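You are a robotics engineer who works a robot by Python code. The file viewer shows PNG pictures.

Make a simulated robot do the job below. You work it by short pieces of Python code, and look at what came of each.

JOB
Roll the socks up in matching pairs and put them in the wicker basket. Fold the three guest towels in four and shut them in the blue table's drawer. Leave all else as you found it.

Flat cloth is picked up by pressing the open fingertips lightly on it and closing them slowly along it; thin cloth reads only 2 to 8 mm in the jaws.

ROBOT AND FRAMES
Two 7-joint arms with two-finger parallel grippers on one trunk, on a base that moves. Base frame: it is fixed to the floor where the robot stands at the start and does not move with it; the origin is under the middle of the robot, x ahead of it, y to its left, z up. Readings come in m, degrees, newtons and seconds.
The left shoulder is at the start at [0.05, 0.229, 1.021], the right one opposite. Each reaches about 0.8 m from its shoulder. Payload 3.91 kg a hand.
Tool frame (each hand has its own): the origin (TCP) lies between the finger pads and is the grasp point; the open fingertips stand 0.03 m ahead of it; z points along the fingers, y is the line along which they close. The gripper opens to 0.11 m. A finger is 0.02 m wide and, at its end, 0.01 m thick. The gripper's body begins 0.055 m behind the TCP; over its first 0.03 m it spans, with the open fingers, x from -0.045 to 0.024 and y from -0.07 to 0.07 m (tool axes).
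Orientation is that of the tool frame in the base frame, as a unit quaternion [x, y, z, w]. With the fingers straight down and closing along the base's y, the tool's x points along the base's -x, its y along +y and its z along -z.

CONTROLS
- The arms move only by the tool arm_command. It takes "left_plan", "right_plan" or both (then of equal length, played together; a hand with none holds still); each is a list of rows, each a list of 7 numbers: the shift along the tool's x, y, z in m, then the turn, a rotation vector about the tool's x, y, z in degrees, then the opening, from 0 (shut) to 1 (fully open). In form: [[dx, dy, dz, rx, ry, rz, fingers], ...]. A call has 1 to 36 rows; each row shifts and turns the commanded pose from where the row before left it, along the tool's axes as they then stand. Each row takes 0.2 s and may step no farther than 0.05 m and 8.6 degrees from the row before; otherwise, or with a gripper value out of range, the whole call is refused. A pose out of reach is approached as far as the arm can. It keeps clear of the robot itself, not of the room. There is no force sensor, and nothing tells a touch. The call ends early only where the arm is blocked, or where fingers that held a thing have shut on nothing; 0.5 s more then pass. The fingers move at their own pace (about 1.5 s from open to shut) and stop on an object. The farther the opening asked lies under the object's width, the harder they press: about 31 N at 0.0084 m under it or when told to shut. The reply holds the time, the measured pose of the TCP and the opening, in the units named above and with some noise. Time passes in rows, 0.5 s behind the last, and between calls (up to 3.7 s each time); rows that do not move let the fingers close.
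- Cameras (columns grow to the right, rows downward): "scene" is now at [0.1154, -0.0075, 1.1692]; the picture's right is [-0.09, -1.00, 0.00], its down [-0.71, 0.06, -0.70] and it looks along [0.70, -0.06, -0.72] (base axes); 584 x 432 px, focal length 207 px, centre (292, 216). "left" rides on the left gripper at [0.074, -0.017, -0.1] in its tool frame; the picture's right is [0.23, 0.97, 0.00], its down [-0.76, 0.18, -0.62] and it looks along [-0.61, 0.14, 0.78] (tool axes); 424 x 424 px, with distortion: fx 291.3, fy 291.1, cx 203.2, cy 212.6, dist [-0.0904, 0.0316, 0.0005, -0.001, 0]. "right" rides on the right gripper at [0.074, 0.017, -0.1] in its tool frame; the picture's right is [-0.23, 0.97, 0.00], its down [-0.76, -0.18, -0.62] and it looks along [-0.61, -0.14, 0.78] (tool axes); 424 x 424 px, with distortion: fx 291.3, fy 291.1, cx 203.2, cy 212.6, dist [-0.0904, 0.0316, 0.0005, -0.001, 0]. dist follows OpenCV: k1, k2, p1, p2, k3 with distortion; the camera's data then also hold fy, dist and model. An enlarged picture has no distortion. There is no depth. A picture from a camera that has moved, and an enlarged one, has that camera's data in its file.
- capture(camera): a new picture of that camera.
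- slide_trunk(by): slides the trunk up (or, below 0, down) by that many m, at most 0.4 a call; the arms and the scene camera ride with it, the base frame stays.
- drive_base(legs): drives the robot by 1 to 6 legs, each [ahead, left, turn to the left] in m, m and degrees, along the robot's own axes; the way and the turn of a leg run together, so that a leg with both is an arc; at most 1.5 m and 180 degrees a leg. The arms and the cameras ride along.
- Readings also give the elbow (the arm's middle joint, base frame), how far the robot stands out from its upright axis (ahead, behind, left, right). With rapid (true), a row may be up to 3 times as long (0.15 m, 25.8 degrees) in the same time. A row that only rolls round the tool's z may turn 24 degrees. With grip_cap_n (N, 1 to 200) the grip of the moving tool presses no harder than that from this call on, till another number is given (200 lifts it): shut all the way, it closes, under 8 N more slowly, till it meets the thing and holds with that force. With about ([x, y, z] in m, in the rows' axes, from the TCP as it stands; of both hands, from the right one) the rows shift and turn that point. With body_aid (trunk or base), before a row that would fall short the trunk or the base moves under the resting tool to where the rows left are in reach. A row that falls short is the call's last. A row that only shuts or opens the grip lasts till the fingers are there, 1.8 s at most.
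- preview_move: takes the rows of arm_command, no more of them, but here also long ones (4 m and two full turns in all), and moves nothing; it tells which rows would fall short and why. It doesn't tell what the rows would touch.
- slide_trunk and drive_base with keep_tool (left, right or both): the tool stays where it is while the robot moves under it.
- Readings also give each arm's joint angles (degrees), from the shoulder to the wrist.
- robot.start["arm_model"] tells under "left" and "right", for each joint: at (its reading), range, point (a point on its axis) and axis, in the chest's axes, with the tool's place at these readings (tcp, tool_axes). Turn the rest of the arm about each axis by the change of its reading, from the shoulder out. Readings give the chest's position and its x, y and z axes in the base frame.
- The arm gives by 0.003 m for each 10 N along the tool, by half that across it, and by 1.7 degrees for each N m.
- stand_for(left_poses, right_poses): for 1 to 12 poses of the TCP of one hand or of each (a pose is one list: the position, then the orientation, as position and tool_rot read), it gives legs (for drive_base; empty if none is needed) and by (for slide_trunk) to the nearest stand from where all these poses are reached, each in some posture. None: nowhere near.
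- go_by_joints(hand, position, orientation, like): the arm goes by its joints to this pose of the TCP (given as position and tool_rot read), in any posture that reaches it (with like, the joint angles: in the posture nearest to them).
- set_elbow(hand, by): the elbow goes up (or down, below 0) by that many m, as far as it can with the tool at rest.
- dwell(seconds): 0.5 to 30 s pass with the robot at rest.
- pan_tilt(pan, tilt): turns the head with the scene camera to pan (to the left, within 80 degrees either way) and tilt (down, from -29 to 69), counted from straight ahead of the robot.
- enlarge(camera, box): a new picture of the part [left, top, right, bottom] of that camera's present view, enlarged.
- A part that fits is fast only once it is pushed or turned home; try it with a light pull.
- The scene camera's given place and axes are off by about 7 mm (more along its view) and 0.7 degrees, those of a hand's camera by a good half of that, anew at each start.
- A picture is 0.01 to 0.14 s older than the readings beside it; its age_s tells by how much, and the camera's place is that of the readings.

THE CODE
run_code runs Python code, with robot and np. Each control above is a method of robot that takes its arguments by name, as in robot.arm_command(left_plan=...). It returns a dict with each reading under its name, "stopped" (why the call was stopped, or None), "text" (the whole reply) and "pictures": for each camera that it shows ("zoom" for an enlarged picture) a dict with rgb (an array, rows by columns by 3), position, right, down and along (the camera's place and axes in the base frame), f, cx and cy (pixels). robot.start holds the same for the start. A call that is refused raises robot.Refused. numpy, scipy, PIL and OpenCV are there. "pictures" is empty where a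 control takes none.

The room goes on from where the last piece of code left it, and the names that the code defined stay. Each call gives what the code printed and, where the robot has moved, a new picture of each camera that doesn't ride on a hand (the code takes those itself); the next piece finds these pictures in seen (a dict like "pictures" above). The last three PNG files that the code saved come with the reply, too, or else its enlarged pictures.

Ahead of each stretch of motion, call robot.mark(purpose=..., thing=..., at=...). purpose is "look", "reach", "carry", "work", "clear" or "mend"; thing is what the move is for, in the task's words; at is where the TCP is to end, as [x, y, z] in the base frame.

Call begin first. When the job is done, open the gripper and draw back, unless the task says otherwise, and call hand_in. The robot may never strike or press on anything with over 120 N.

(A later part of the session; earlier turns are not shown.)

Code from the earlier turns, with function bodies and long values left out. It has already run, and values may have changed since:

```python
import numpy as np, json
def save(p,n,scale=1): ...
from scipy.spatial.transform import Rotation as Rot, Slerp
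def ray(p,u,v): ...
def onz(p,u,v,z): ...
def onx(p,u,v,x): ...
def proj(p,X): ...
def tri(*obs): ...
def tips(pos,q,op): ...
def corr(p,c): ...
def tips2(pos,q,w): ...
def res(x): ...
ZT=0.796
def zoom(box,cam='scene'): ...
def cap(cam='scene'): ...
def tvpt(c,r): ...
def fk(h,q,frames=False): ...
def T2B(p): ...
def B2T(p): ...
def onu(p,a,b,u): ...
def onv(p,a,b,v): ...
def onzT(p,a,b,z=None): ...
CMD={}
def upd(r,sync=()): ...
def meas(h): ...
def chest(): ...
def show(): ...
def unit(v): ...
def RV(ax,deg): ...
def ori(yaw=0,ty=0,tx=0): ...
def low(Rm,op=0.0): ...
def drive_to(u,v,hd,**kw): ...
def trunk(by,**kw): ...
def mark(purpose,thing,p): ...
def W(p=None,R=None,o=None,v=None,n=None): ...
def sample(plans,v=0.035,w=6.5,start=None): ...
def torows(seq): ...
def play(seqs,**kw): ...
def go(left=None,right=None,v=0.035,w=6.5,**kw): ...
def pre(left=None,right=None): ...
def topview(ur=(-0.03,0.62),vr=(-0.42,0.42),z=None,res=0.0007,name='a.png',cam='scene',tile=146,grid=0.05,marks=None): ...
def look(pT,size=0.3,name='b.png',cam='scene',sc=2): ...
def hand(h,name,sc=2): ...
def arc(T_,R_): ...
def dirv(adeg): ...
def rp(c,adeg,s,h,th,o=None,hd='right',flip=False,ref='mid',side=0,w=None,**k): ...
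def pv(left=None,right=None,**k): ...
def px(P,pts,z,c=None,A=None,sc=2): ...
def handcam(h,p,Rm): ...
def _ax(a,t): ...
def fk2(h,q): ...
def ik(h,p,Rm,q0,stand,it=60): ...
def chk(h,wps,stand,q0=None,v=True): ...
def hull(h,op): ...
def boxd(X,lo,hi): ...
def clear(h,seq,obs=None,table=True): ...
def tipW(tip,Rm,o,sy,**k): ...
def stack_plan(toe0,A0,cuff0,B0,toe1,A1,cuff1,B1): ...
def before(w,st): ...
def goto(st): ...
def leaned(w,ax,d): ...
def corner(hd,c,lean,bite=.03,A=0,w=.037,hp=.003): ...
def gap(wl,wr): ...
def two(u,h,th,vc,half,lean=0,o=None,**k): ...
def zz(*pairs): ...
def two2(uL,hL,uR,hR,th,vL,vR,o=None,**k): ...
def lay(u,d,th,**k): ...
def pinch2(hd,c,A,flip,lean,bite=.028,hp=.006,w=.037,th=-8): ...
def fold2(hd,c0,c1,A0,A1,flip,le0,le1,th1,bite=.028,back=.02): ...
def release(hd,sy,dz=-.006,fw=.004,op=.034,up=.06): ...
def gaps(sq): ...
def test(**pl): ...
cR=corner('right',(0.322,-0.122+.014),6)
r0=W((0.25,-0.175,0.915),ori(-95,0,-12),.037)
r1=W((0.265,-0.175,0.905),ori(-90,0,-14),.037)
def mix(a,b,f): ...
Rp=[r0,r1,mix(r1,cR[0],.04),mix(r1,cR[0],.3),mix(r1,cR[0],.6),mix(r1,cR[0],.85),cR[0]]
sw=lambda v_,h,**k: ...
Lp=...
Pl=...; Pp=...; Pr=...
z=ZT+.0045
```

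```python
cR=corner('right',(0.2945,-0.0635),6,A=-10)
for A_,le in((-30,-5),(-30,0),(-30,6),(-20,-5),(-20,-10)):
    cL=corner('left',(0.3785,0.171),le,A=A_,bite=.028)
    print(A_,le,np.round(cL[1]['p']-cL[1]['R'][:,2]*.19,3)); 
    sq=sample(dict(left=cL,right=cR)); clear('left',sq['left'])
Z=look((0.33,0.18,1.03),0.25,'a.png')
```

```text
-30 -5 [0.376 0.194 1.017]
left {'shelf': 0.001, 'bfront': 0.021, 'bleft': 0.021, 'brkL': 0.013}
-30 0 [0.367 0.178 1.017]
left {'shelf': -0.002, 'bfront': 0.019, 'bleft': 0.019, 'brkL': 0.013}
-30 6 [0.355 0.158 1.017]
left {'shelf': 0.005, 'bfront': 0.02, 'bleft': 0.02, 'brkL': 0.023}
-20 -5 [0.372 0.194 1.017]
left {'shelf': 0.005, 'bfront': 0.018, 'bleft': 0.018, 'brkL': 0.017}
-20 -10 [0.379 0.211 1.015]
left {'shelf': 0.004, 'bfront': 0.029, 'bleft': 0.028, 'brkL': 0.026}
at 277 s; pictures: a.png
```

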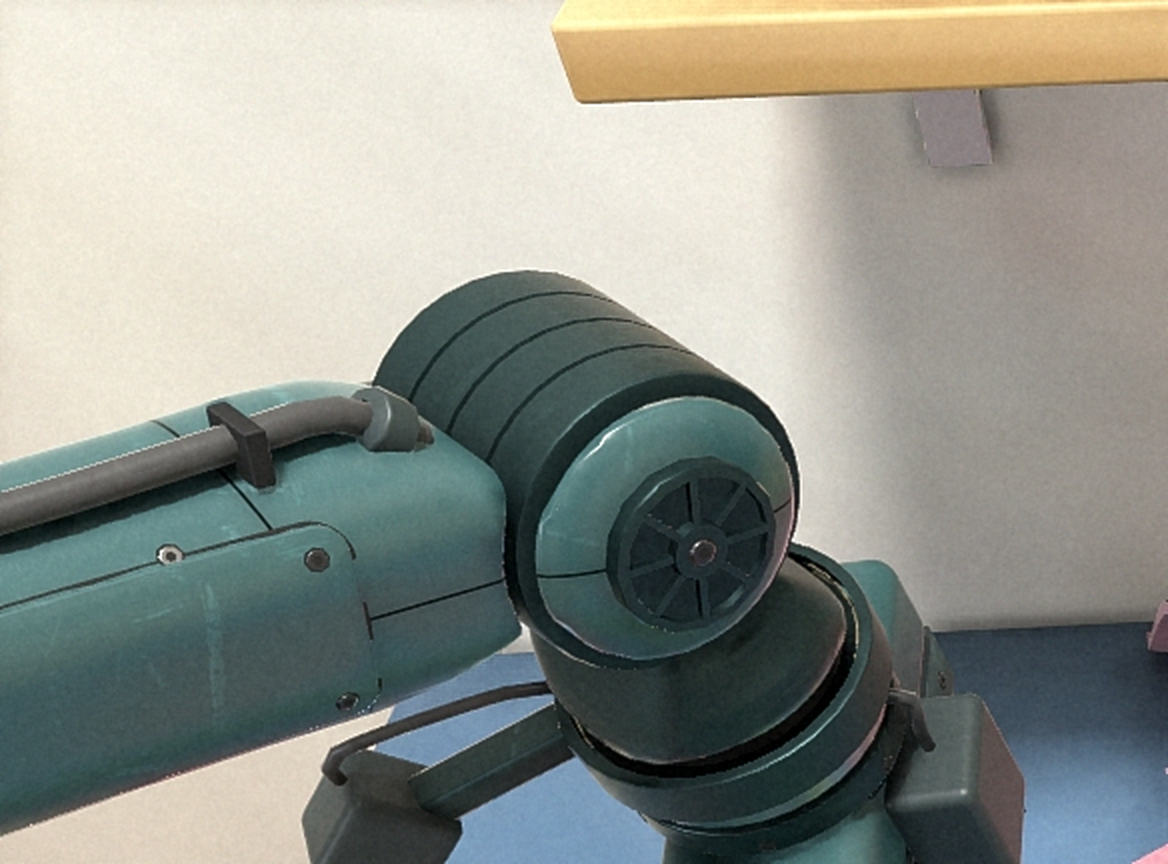

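```python
cL=corner('left',(0.3785,0.171),-5,A=-25,bite=.028)
f=lambda s,h,th,o,**k: leaned(rp((0.3785,0.171),-25,s,h,th,o,hd='left',ref='front',**k),dirv(-25),-5)
cL[0]=f(.018,.024,-15,.037)
cR[0]=leaned(rp((0.2945,-0.0635),-10,.02,.026,-10,.037,hd='right',ref='front'),dirv(-10),6)
if test(left=cL,right=cR):
    mark('reach','pink guest towel',cL[1]['p'])
    go(left=cL,right=cR); show()
    Pp=look((0.38,0.05,ZT),0.45,'a.png'); Pl=hand('left','b.png'); Pr=hand('right','c.png')
```

```text
left {'shelf': 0.006, 'bfront': 0.029, 'bleft': 0.029, 'brkL': 0.016}
right {}
gap 0.109
15 rows: left hand would fall short: row 6 (row 6: the arm is stretched; short by 0.005 m and 2.0 degrees; the last pose is in reach with the trunk moved by -0.05 m; with body_aid the robot looks for a place from which the rows are in reach)
at 277 s; pictures: scene
```

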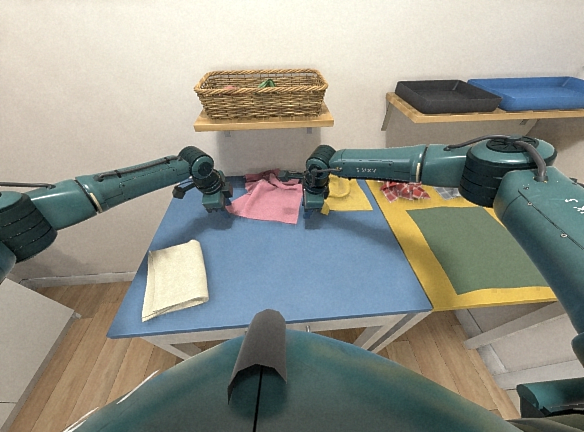

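```python
def mk(A_,le,bite=.026,c=(0.3775,0.170),th=-8):
    f=lambda s,h,th,o,**k: leaned(rp(c,A_,s,h,th,o,hd='left',ref='front',**k),dirv(A_),le)
    return [f(bite-.01,.024,-16,.033),f(bite,.0045,th,.033,v=.018),f(bite,.002,-13,0,n=7),W(n=1)]
for A_,le in((-25,0),(-25,3),(-25,6)):
    cL=mk(A_,le); print(A_,le,np.round(cL[1]['p']-cL[1]['R'][:,2]*.19,3)); test(left=cL,right=cR)
```

```text
-25 0 [0.359 0.179 1.017]
left {'shelf': 0.006, 'bfront': 0.032, 'bleft': 0.032, 'brkL': 0.023}
right {}
gap 0.098
15 rows: every row is in reach
-25 3 [0.354 0.169 1.017]
left {'shelf': 0.006, 'bfront': 0.032, 'bleft': 0.032, 'brkL': 0.026}
right {}
gap 0.091
15 rows: every row is in reach
-25 6 [0.349 0.158 1.016]
left {'shelf': 0.007, 'bfront': 0.031, 'bleft': 0.031, 'brkL': 0.03}
right {}
gap 0.084
15 rows: every row is in reach
at 277 s; pictures: scene
```

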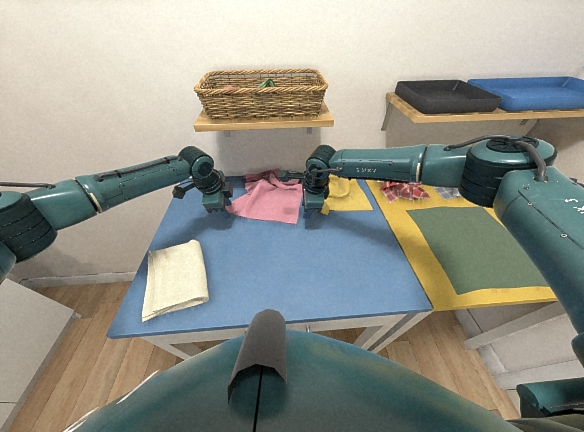

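```python
cL=mk(-25,0,th=-7.5)
mark('reach','pink guest towel',cL[1]['p'])
go(left=cL,right=cR); show()
Pp=look((0.38,0.05,ZT),0.45,'a.png'); Pl=hand('left','b.png'); Pr=hand('right','c.png')
```

```text
left p [0.3947 0.1614 0.8288] cmd-err mm [-0.3 -0.5  1.1] deg 0.5 open 0.0031 q [74.4, 9.3, -86.7, 25.2, 84.8, -64.0, -99.7] elb [0.07 0.24 1.09]
right p [ 0.3177 -0.0704  0.8304] cmd-err mm [0.3 0.2 0.5] deg 0.2 open 0.0044 q [80.9, 11.0, -105.7, 60.0, -97.8, 59.6, -25.6] elb [ 0.08 -0.29  1.12]
t 280.7 chest [-0.2752 -0.019   1.1691] hd 0.1 stopped None
at 281 s; pictures: scene, a.png, b.png, c.png
```

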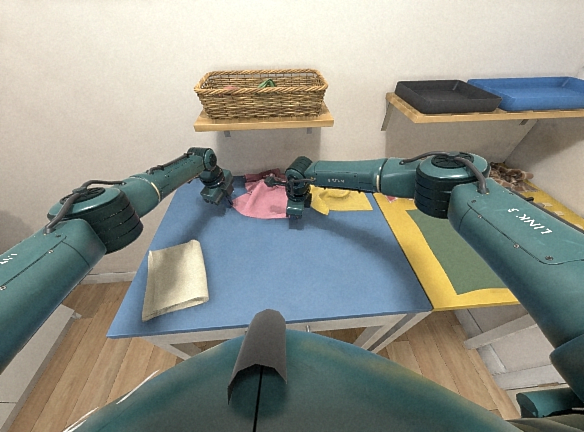

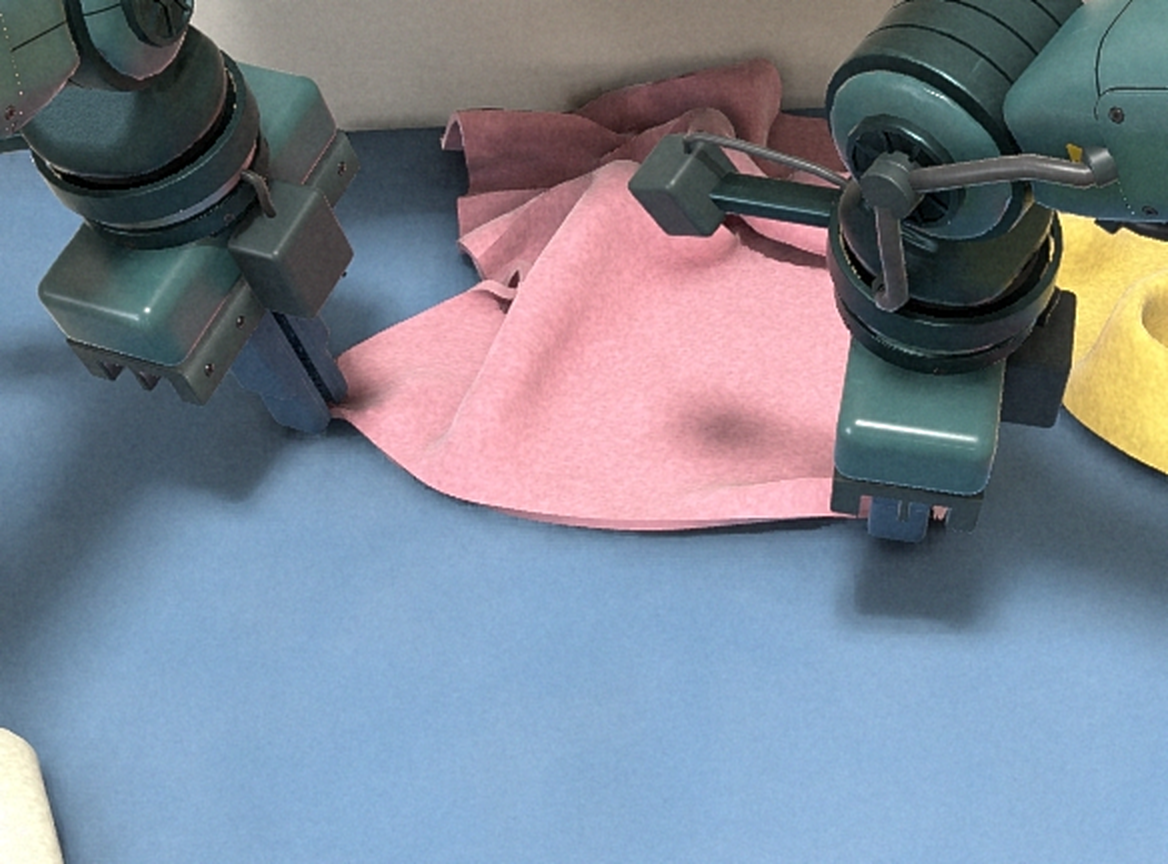

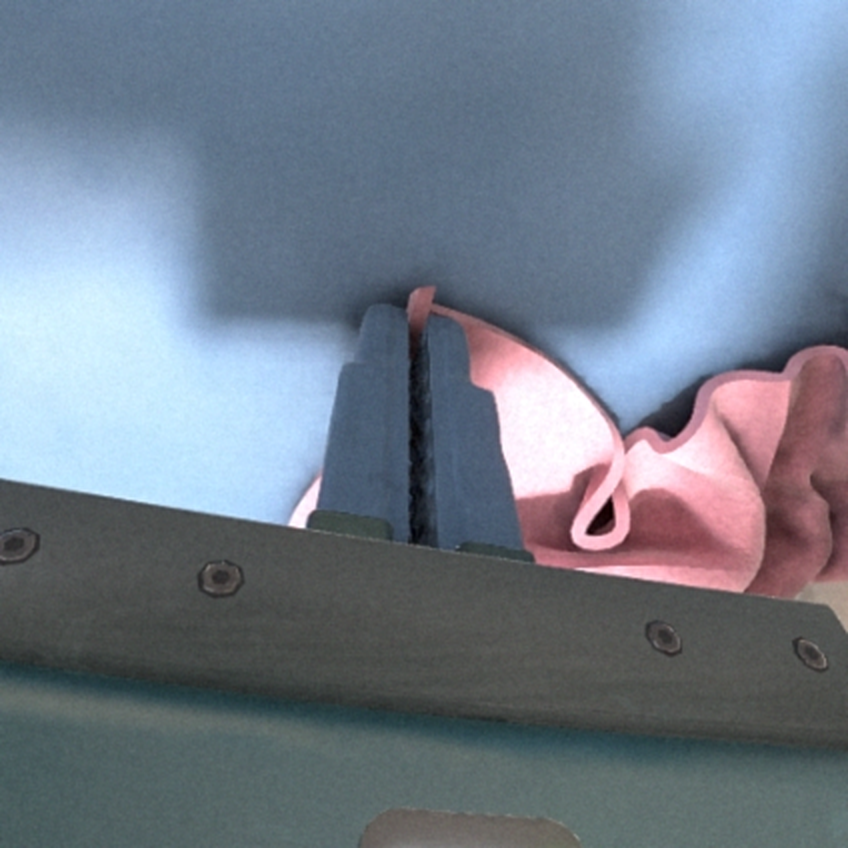

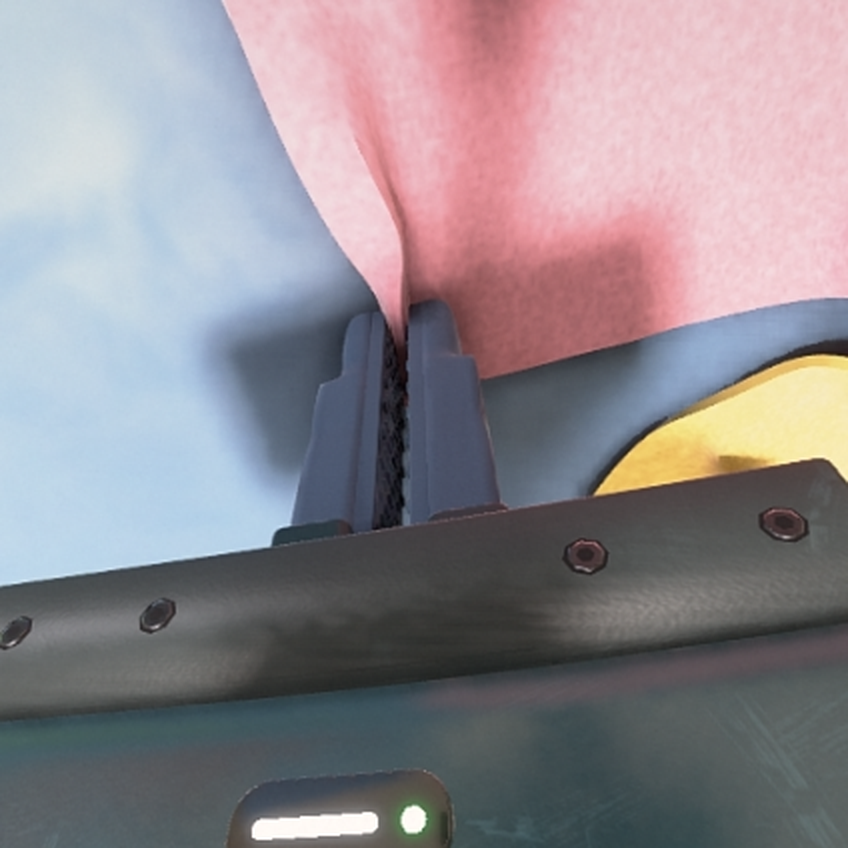

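```python
VC=-0.04
w1=[rp((0.355,0.152),-12,0,.022,-24,hd='left'),rp((0.30,-0.082),-5,0,.022,-20,hd='right')]
pl=zz(w1,two2(.22,.13,.20,.13,-30,.135,-.11),two(.16,.30,-42,-.015,.125),two(.125,.425,-42,VC,.126))
if test(**pl):
    mark('carry','pink guest towel',pl['left'][-1]['p'])
    go(**pl,v=.04); show()
    Pp=look((0.15,VC,0.98),0.7,'a.png')
```

```text
left {'shelf': 0.007, 'bfront': 0.033, 'bleft': 0.033, 'brkL': 0.027}
right {}
gap 0.086
18 rows: every row is in reach
left p [0.105  0.0857 1.2442] cmd-err mm [ 0.  -0.3  0.4] deg 0.4 open 0.0029 q [123.5, 36.5, -75.9, 124.1, 89.6, -100.8, -3.3] elb [-0.01  0.38  1.32]
right p [ 0.105  -0.1659  1.2458] cmd-err mm [0.1 0.1 0.5] deg 0.4 open 0.0042 q [137.3, 46.6, -90.3, 126.9, -84.6, 90.6, -9.6] elb [-0.07 -0.46  1.34]
t 284.5 chest [-0.2746 -0.019   1.1696] hd 0.1 stopped None
at 285 s; pictures: scene, a.png
```

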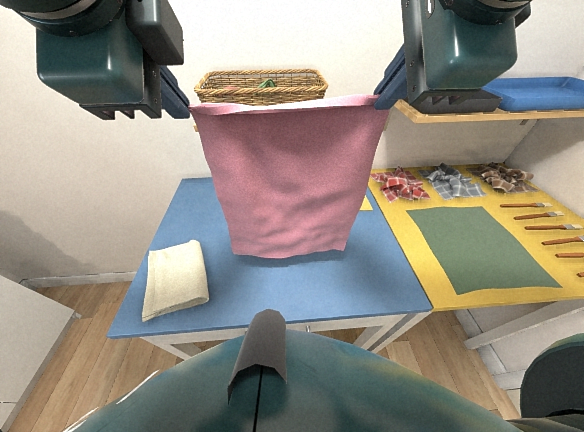

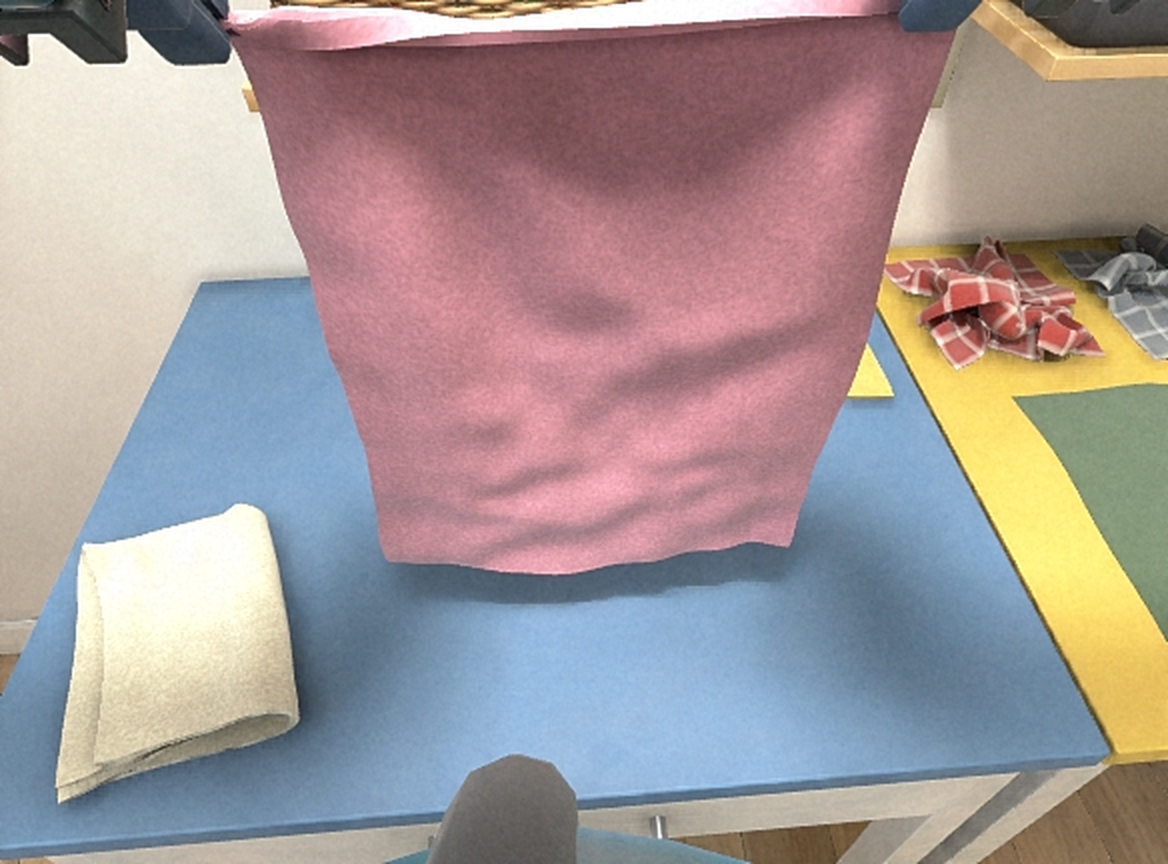

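```python
Pp=look((0.13,VC,0.88),0.42,'a.png'); Pl=hand('left','b.png'); Pr=hand('right','c.png')
```

```text
at 289 s; pictures: a.png, b.png, c.png
```

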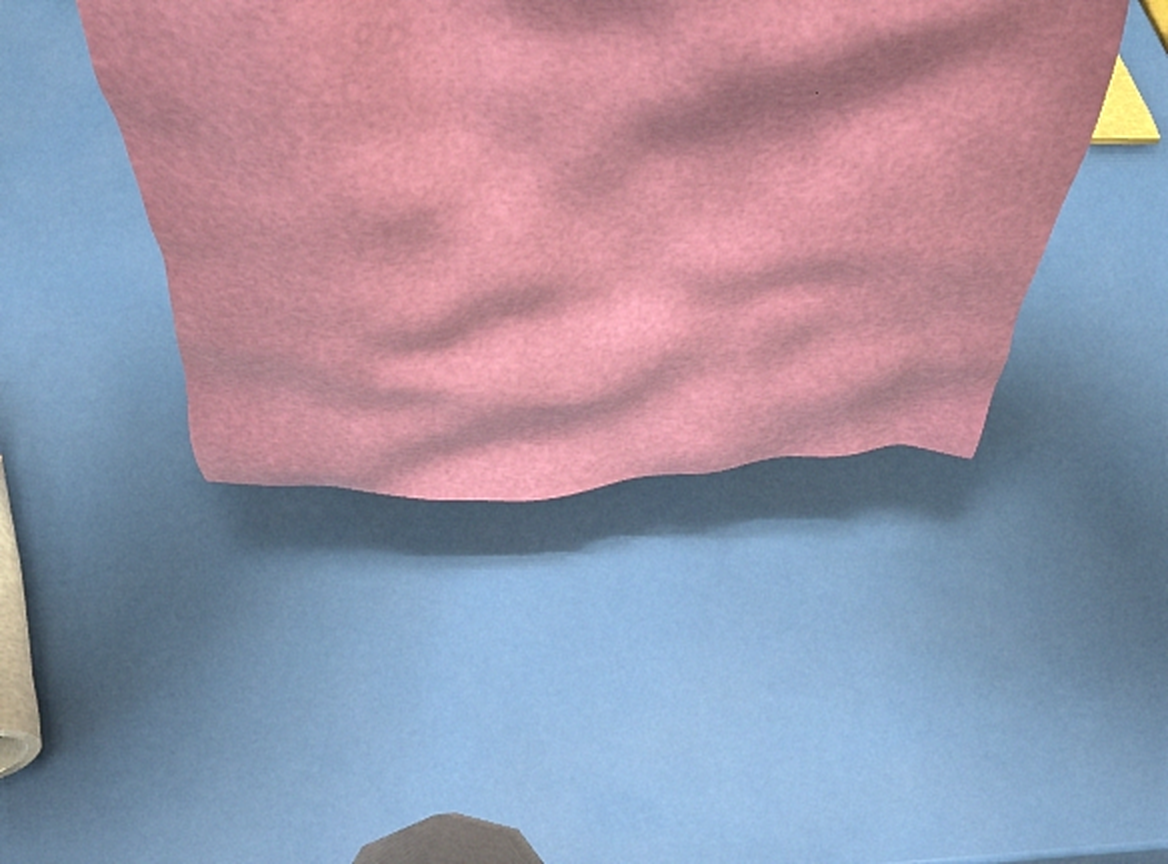

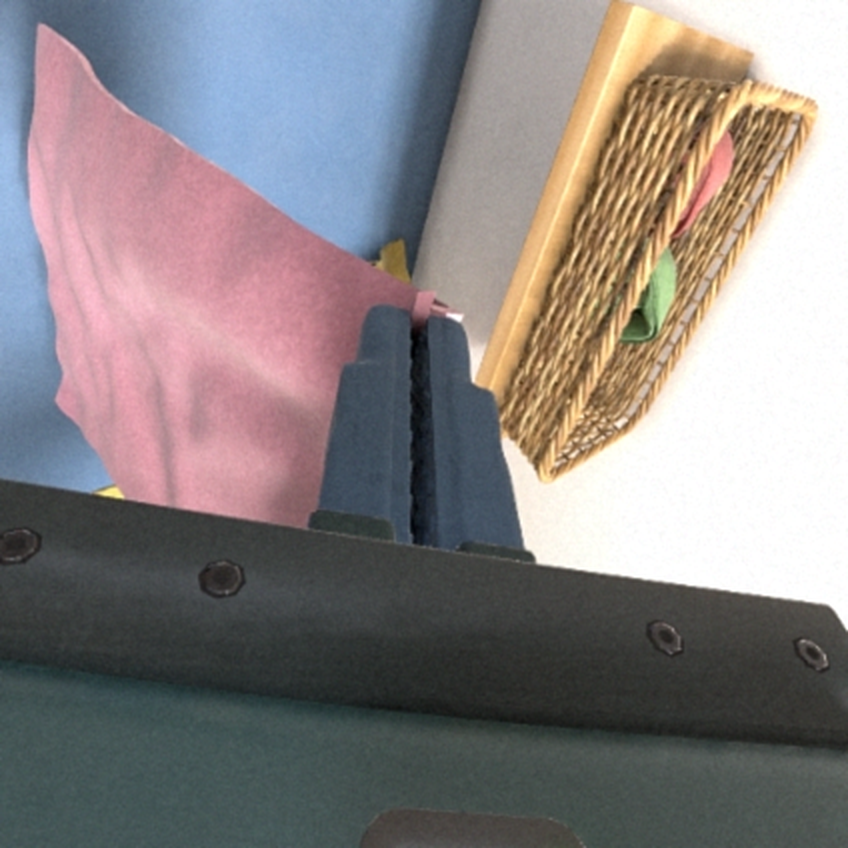

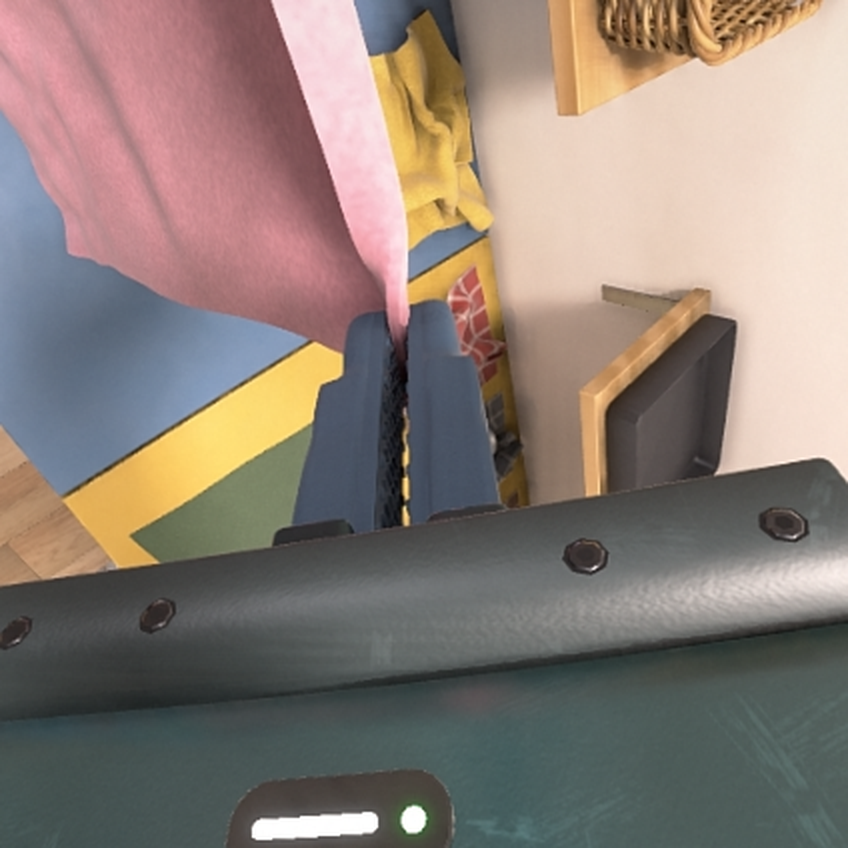

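```python
def T3(*o):
    X,e=tri(*[(P,a/2,b/2) for P,a,b in o]); X=B2T(X); print(np.round(X,3),'h %.3f'%(X[2]-ZT),e); return X
T3((Pp,206,481),(Pl,41,24)); T3((Pp,972,458),(Pl,55,400),(Pr,68,254))
for u in(.12,.13,.14): print(onu(Pp,500/2,501/2,u)-[0,0,ZT])
```

```text
[0.134 0.095 0.867] h 0.071 [0.0045, 0.0045]
[ 0.11  -0.18   0.875] h 0.079 [0.0025, 0.0013, 0.0033]
[ 0.12   -0.0079  0.0587]
[ 0.13   -0.0072  0.0421]
[ 0.14   -0.0065  0.0254]
at 289 s; pictures: none, as the robot has not moved
```

```python
for u0_,th0 in((.035,-28),(.035,-33),(.045,-30),(.045,-35)):
    pl=zz(two(u0_,.385,th0,VC,.126,v=.018),two(u0_+.035,.358,th0,VC,.126,v=.018),two(u0_+.085,.332,-33,VC,.126,v=.022),two(.20,.265,-33,VC,.126),two(.285,.175,-30,VC,.126))
    print(u0_,th0); test(**pl)
    st=(*chest()[0],0)
    print([round(chk(h,pl[h],st,v=False)) for h in pl])
```

```text
0.035 -28
left {}
right {}
gap 0.096
18 rows: every row is in reach
[12, 9]
0.035 -33
left {}
right {}
gap 0.096
18 rows: every row is in reach
[9, 6]
0.045 -30
left {}
right {}
gap 0.096
17 rows: every row is in reach
[12, 9]
0.045 -35
left {}
right {}
gap 0.096
17 rows: every row is in reach
[9, 6]
at 290 s; pictures: scene
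```

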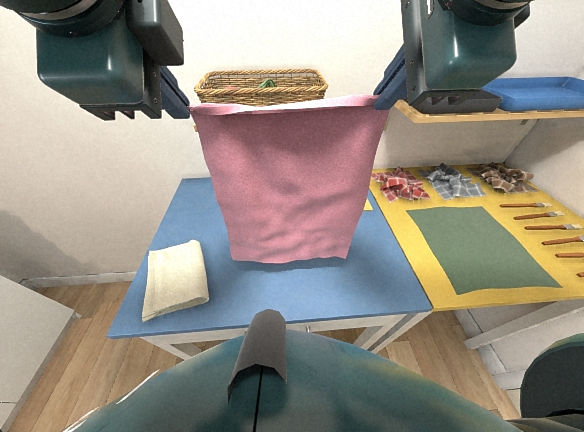

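```python
pl=zz(two(.035,.385,-28,VC,.126,v=.016),two(.07,.356,-28,VC,.126,v=.016),two(.12,.33,-32,VC,.126,v=.022),two(.205,.262,-33,VC,.126),two(.285,.175,-30,VC,.126))
mark('work','pink guest towel',pl['left'][-1]['p'])
go(**pl); show()
Pp=look((0.15,VC,ZT+.03),0.48,'a.png')
```

```text
left p [0.2698 0.0855 0.9967] cmd-err mm [-0.2 -0.5 -0.8] deg 0.3 open 0.0029 q [95.2, 31.5, -97.9, 100.8, 64.3, -74.4, -15.9] elb [0.05 0.36 1.19]
right p [ 0.2697 -0.165   0.9988] cmd-err mm [-0.3  1.  -0.2] deg 0.4 open 0.0042 q [105.1, 37.0, -110.4, 104.1, -110.8, 65.5, -15.9] elb [ 0.03 -0.42  1.23]
t 293.9 chest [-0.2751 -0.0189  1.1691] hd 0.1 stopped None
at 294 s; pictures: scene, a.png
```

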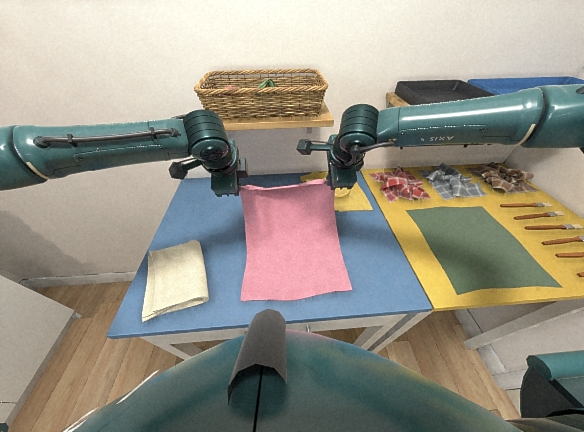

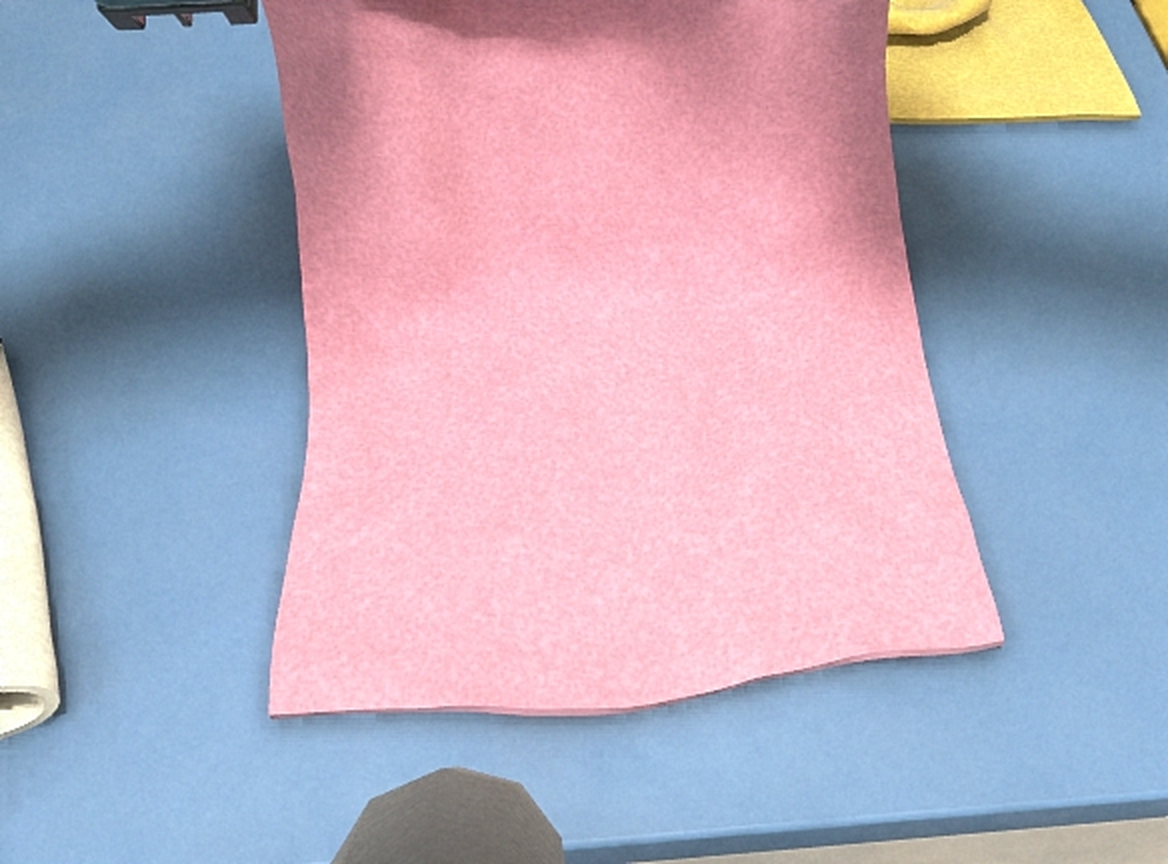

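```python
px(Pp,[(270,712),(1003,640),(600,709),(305,470),(945,440)],ZT+.0045)
Z1=look((0.285,0.07,ZT+.175),0.12,'a.png'); Pl=hand('left','b.png'); Pr=hand('right','c.png')
```

```text
(270, 712) [0.055 0.084 0.8  ] 
(1003, 640) [ 0.06  -0.196  0.8  ] 
(600, 709) [ 0.046 -0.039  0.8  ] 
(305, 470) [0.157 0.078 0.8  ] 
(945, 440) [ 0.15  -0.196  0.8  ]
at 294 s; pictures: a.png, b.png, c.png
```

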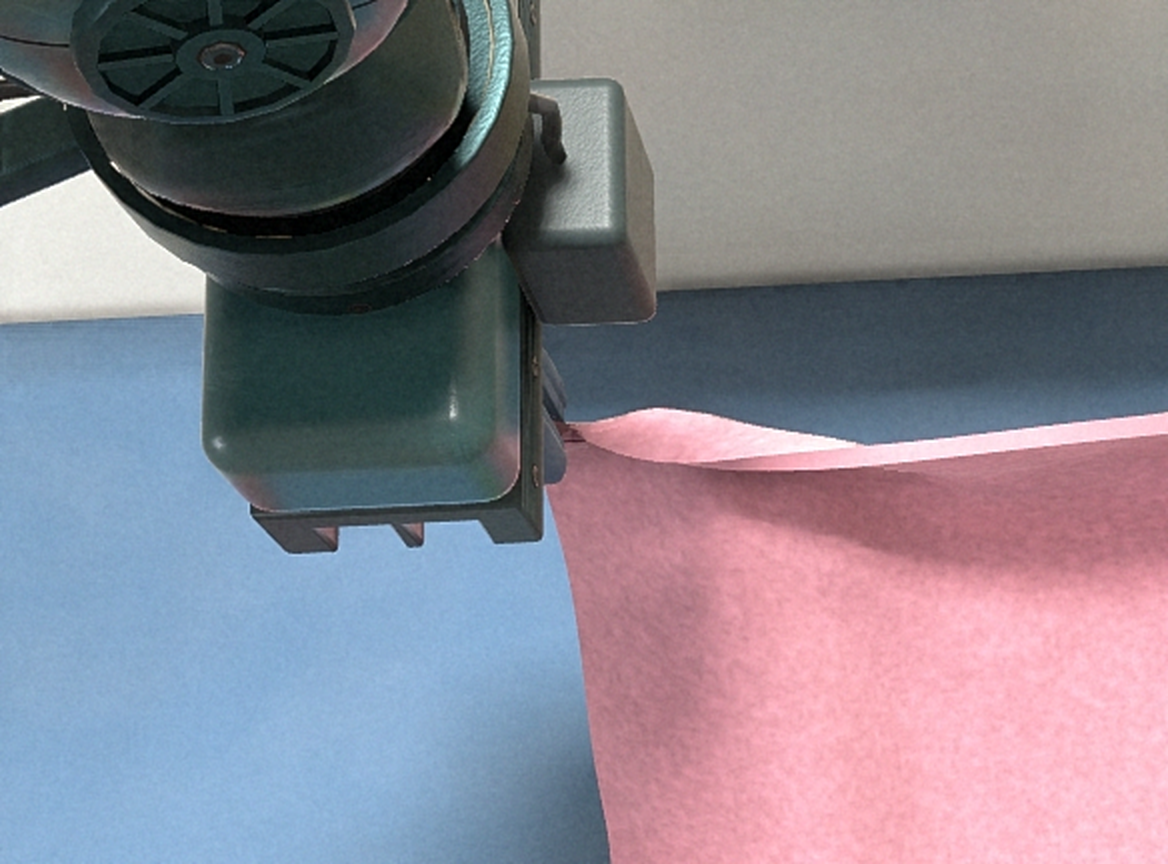

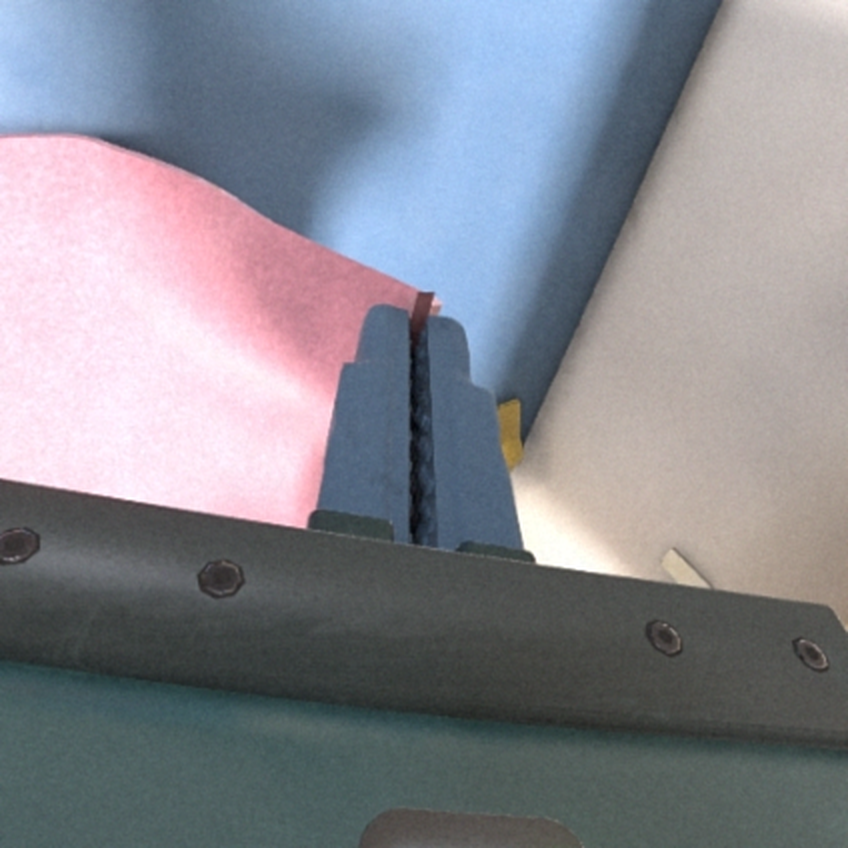

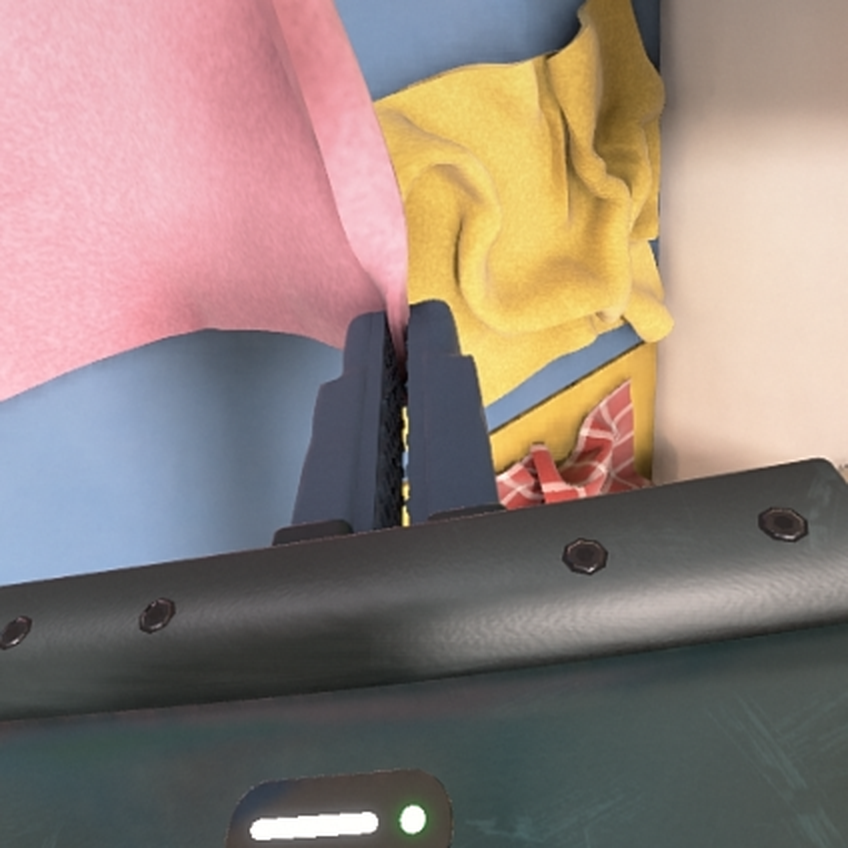

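```python
pl=zz(two2(.21,.145,.215,.14,-28,.076,-.174),two2(.13,.085,.14,.082,-25,.071,-.180),two2(.082,.04,.095,.04,-22,.070,-.181),two2(.068,.018,.082,.018,-20,.070,-.181,v=.015))
if test(**pl):
    mark('work','pink guest towel',pl['left'][-1]['p'])
    go(**pl); show()
    Pp=look((0.15,VC-.015,ZT+.01),0.48,'a.png'); Pl=hand('left','b.png'); Pr=hand('right','c.png')
```

```text
left {}
right {}
gap 0.094
10 rows: every row is in reach
left p [0.0576 0.0697 0.8423] cmd-err mm [-0.2 -0.3 -0.4] deg 0.3 open 0.0029 q [78.4, 30.8, -112.3, 129.0, 44.3, -80.7, 17.4] elb [0.04 0.35 1.11]
right p [ 0.0717 -0.1805  0.8441] cmd-err mm [ 0.   0.5 -0.1] deg 0.0 open 0.0042 q [88.4, 44.4, -123.3, 132.7, -137.0, 69.2, 12.4] elb [ 0.01 -0.45  1.15]
t 296.7 chest [-0.275  -0.0188  1.1687] hd 0.1 stopped None
at 297 s; pictures: scene, a.png, b.png, c.png
```

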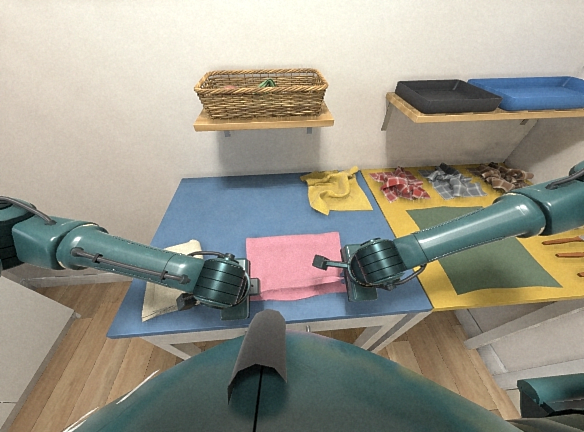

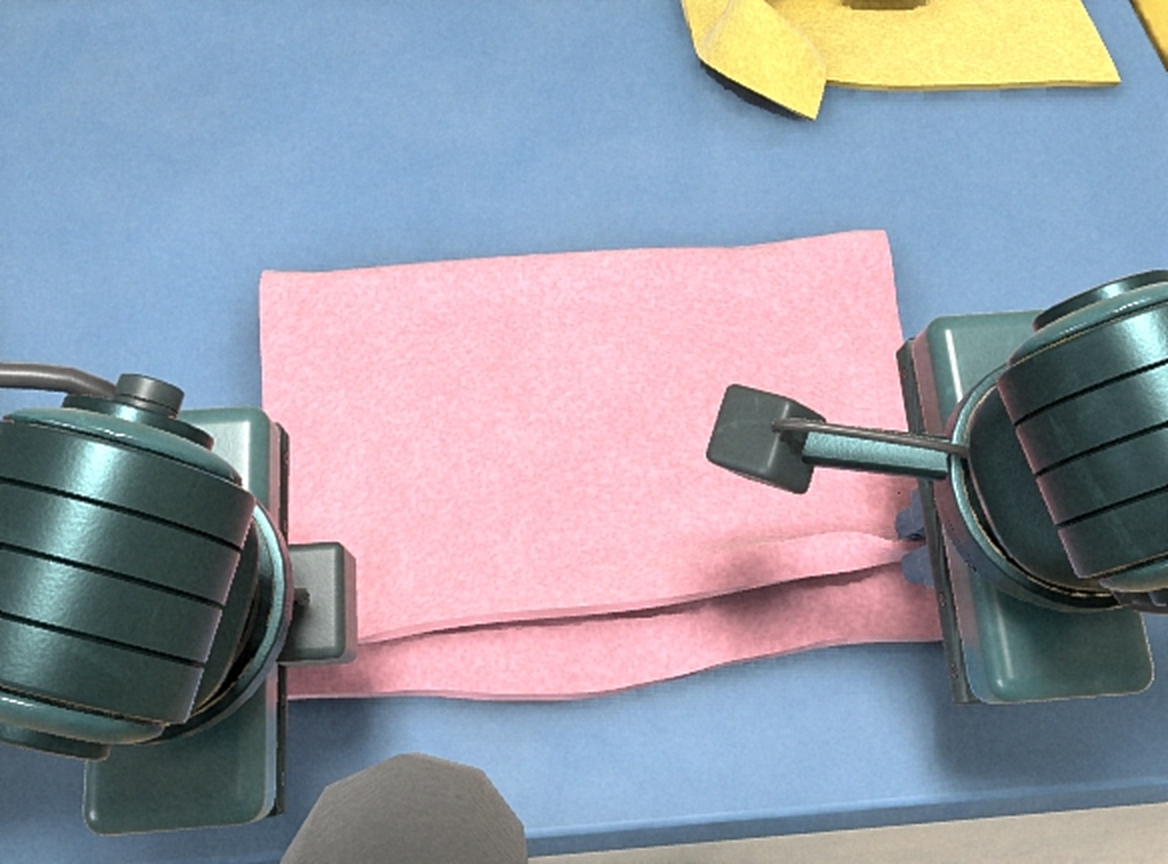

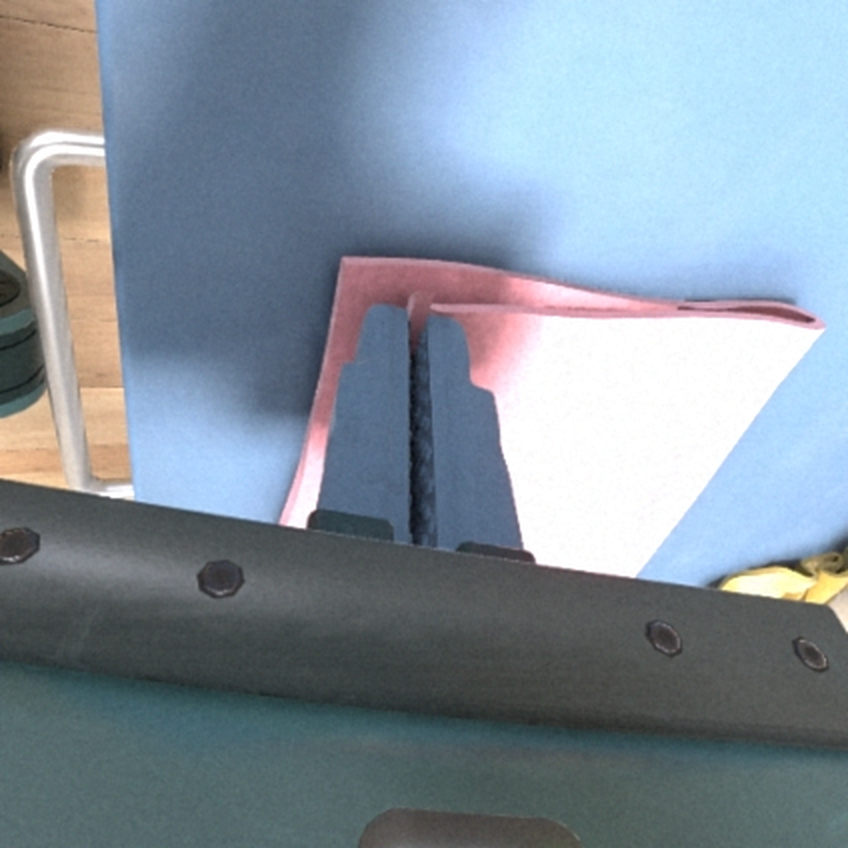

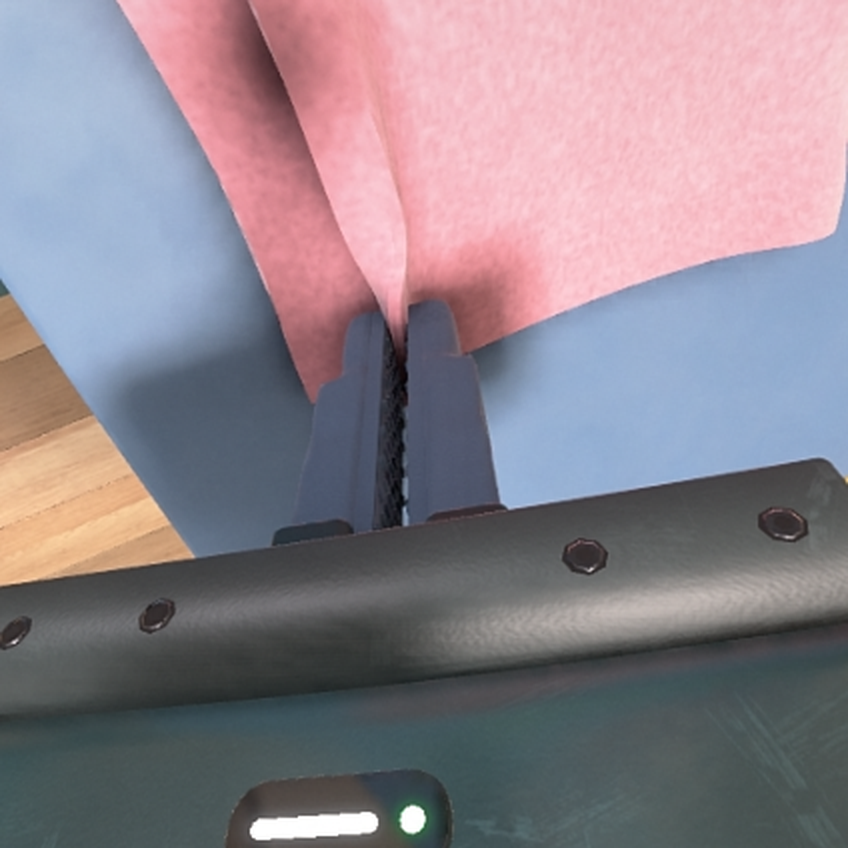

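```python
px(Pp,[(885,235),(262,275)],ZT+.012); px(Pl,[(343,258),(822,325)],ZT+.0045); px(Pr,[(311,402),(835,232)],ZT+.006)
cN=(0.076,-0.196); cF=(0.222,-0.196)
pN=pinch2('left',cN,90,False,-6,bite=.033,w=.042,th=-7.5); pF=pinch2('right',cF,90,True,8,bite=.033,w=.042,th=-7.5)
def rel(hd,sy,d,op=.034,up=.06):
    p,Rm=CMD[hd]; y=Rm[:,1]*sy; yh=unit([y[0],y[1],0]); a=p+np.array(d)
    b=a+yh*op/2+[0,0,.006]
    return [W(a,v=.012),W(b,o=op,n=3),W(b+yh*.008+[0,0,up])]
rl=rel('left',-1,[-.008,.002,-.005]); rr=rel('right',-1,[-.011,-.001,-.005])
Lp=rl+[W((0.06,-0.03,0.92),ori(-50,0,-12),.04),pN[0]]
Rp=rr+[W((0.17,-0.185,0.92),ori(-135,0,0),.04),pF[0]]
test(left=Lp,right=Rp)
F1=fold2('left',cN,(0.07,0.084),90,90,False,-6,-6,15,bite=.033,back=.024); F2=fold2('right',cF,(0.222,0.08),90,90,True,8,8,15,bite=.033,back=.024)
test(left=Lp+pN[1:]+F1,right=Rp+pF[1:]+F2)
st=(*chest()[0],0)
chk('left',Lp+pN[1:]+F1,st); chk('right',Rp+pF[1:]+F2,st)
```

```text
(885, 235) [ 0.241 -0.202  0.808] 
(262, 275) [0.24  0.082 0.808] 
(343, 258) [0.051 0.086 0.8  ] 
(822, 325) [0.255 0.074 0.8  ] 
(311, 402) [ 0.053 -0.195  0.802] 
(835, 232) [ 0.251 -0.21   0.802] 
left {}
right {}
gap 0.040
23 rows: right hand would fall short: row 7 (row 7: joint 4 at its end (1 is at the shoulder); short by 0.007 m and 0.0 degrees; another posture of the arm reaches the last pose; with body_aid the robot looks for a place from which the rows are in reach)
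left {}
right {}
gap 0.039
44 rows: right hand would fall short: row 6, 36 (row 6: joint 4 at its end (1 is at the shoulder); short by 0.007 m and 0.0 degrees; the last pose is in reach with the trunk moved by -0.05 m; with body_aid the robot looks for a place from which the rows are in reach)
[0.05  0.072 0.838] [  77.   31. -113.  130.   42.  -81.   19.] err 0.000 0.0 margin 14 j4 elb [0.04 0.35 1.1 ]
[0.033 0.072 0.844] [  77.   31. -113.  133.   42.  -84.   22.] err 0.000 0.0 margin 11 j4 elb [0.04 0.35 1.1 ]
[0.025 0.072 0.904] [  84.   31. -107.  140.   52.  -89.   22.] err 0.000 0.0 margin 4 j4 elb [0.05 0.36 1.13]
[ 0.06 -0.03  0.92] [  89.    8. -101.  112.   78.  -90.   55.] err 0.000 0.0 margin 25 j6 elb [0.08 0.24 1.16]
[ 0.073 -0.189  0.865] [ 72. -19. -95.  73.  68. -92.  93.] err 0.000 0.0 margin 4 j2 elb [0.05 0.09 1.08]
[ 0.073 -0.188  0.83 ] [ 66. -20. -95.  68.  62. -92.  91.] err 0.000 0.0 margin 3 j2 elb [0.04 0.09 1.05]
[ 0.073 -0.167  0.83 ] [ 68. -17. -97.  73.  64. -92.  92.] err 0.000 0.0 margin 6 j2 elb [0.04 0.1  1.06]
[ 0.073 -0.167  0.83 ] [ 68. -17. -97.  73.  64. -92.  92.] err 0.000 0.0 margin 6 j2 elb [0.04 0.1  1.06]
[ 0.072 -0.139  0.88 ] [ 77.  -9. -96.  87.  72. -91.  97.] err 0.000 0.0 margin 14 j2 elb [0.07 0.14 1.1 ]
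[ 0.07  -0.05   0.925] [ 80.  13. -91. 112.  73. -88.  99.] err 0.000 0.0 margin 27 j6 elb [0.08 0.26 1.11]
[0.068 0.035 0.88 ] [ 73.  35. -94. 124.  65. -75.  90.] err 0.000 0.0 margin 20 j4 elb [0.03 0.37 1.09]
[0.067 0.068 0.854] [ 69.  44. -95. 125.  62. -67.  84.] err 0.000 0.0 margin 19 j4 elb [-0.    0.41  1.08]
[ 0.061 -0.182  0.839] [  85.   45. -122.  134. -140.   71.   13.] err 0.000 0.0 margin 10 j4 elb [ 0.   -0.46  1.14]
[ 0.044 -0.182  0.845] [  85.   46. -122.  138. -141.   74.   15.] err 0.000 0.0 margin 6 j4 elb [ 0.   -0.46  1.14]
[ 0.036 -0.182  0.905] [  93.   49. -117.  144. -130.   78.   13.] err 0.005 0.7 margin 0 j4 elb [-0.01 -0.47  1.17]
[ 0.17  -0.185  0.92 ] [  94.   41. -106.  105.  -91.   77.   18.] err 0.000 0.0 margin 38 j6 elb [ 0.02 -0.44  1.18]
[ 0.226 -0.189  0.867] [  86.   34. -104.   80.  -81.   74.   45.] err 0.000 0.0 margin 41 j6 elb [ 0.04 -0.4   1.14]
[ 0.226 -0.188  0.832] [  81.   33. -105.   77.  -81.   70.   42.] err 0.000 0.0 margin 42 j3 elb [ 0.04 -0.4   1.12]
[ 0.226 -0.167  0.831] [  81.   31. -104.   77.  -81.   70.   44.] err 0.000 0.0 margin 43 j3 elb [ 0.05 -0.39  1.12]
[ 0.226 -0.167  0.831] [  81.   31. -104.   77.  -81.   70.   44.] err 0.000 0.0 margin 43 j3 elb [ 0.05 -0.39  1.12]
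[ 0.226 -0.139  0.881] [  87.   27. -104.   79.  -80.   76.   50.] err 0.000 0.0 margin 39 j6 elb [ 0.06 -0.37  1.15]
[ 0.226 -0.052  0.925] [  92.   10. -104.   70.  -79.   85.   58.] err 0.000 0.0 margin 30 j6 elb [ 0.08 -0.28  1.17]
[0.226 0.031 0.881] [  83.  -13. -102.   43.  -87.   92.   55.] err 0.000 0.0 margin 10 j2 elb [ 0.07 -0.16  1.13]
[0.226 0.064 0.856] [ 76. -23. -99.  17. -96.  94.  45.] err 0.053 5.0 margin 0 j2 elb [ 0.04 -0.11  1.1 ]
at 297 s; pictures: scene
```

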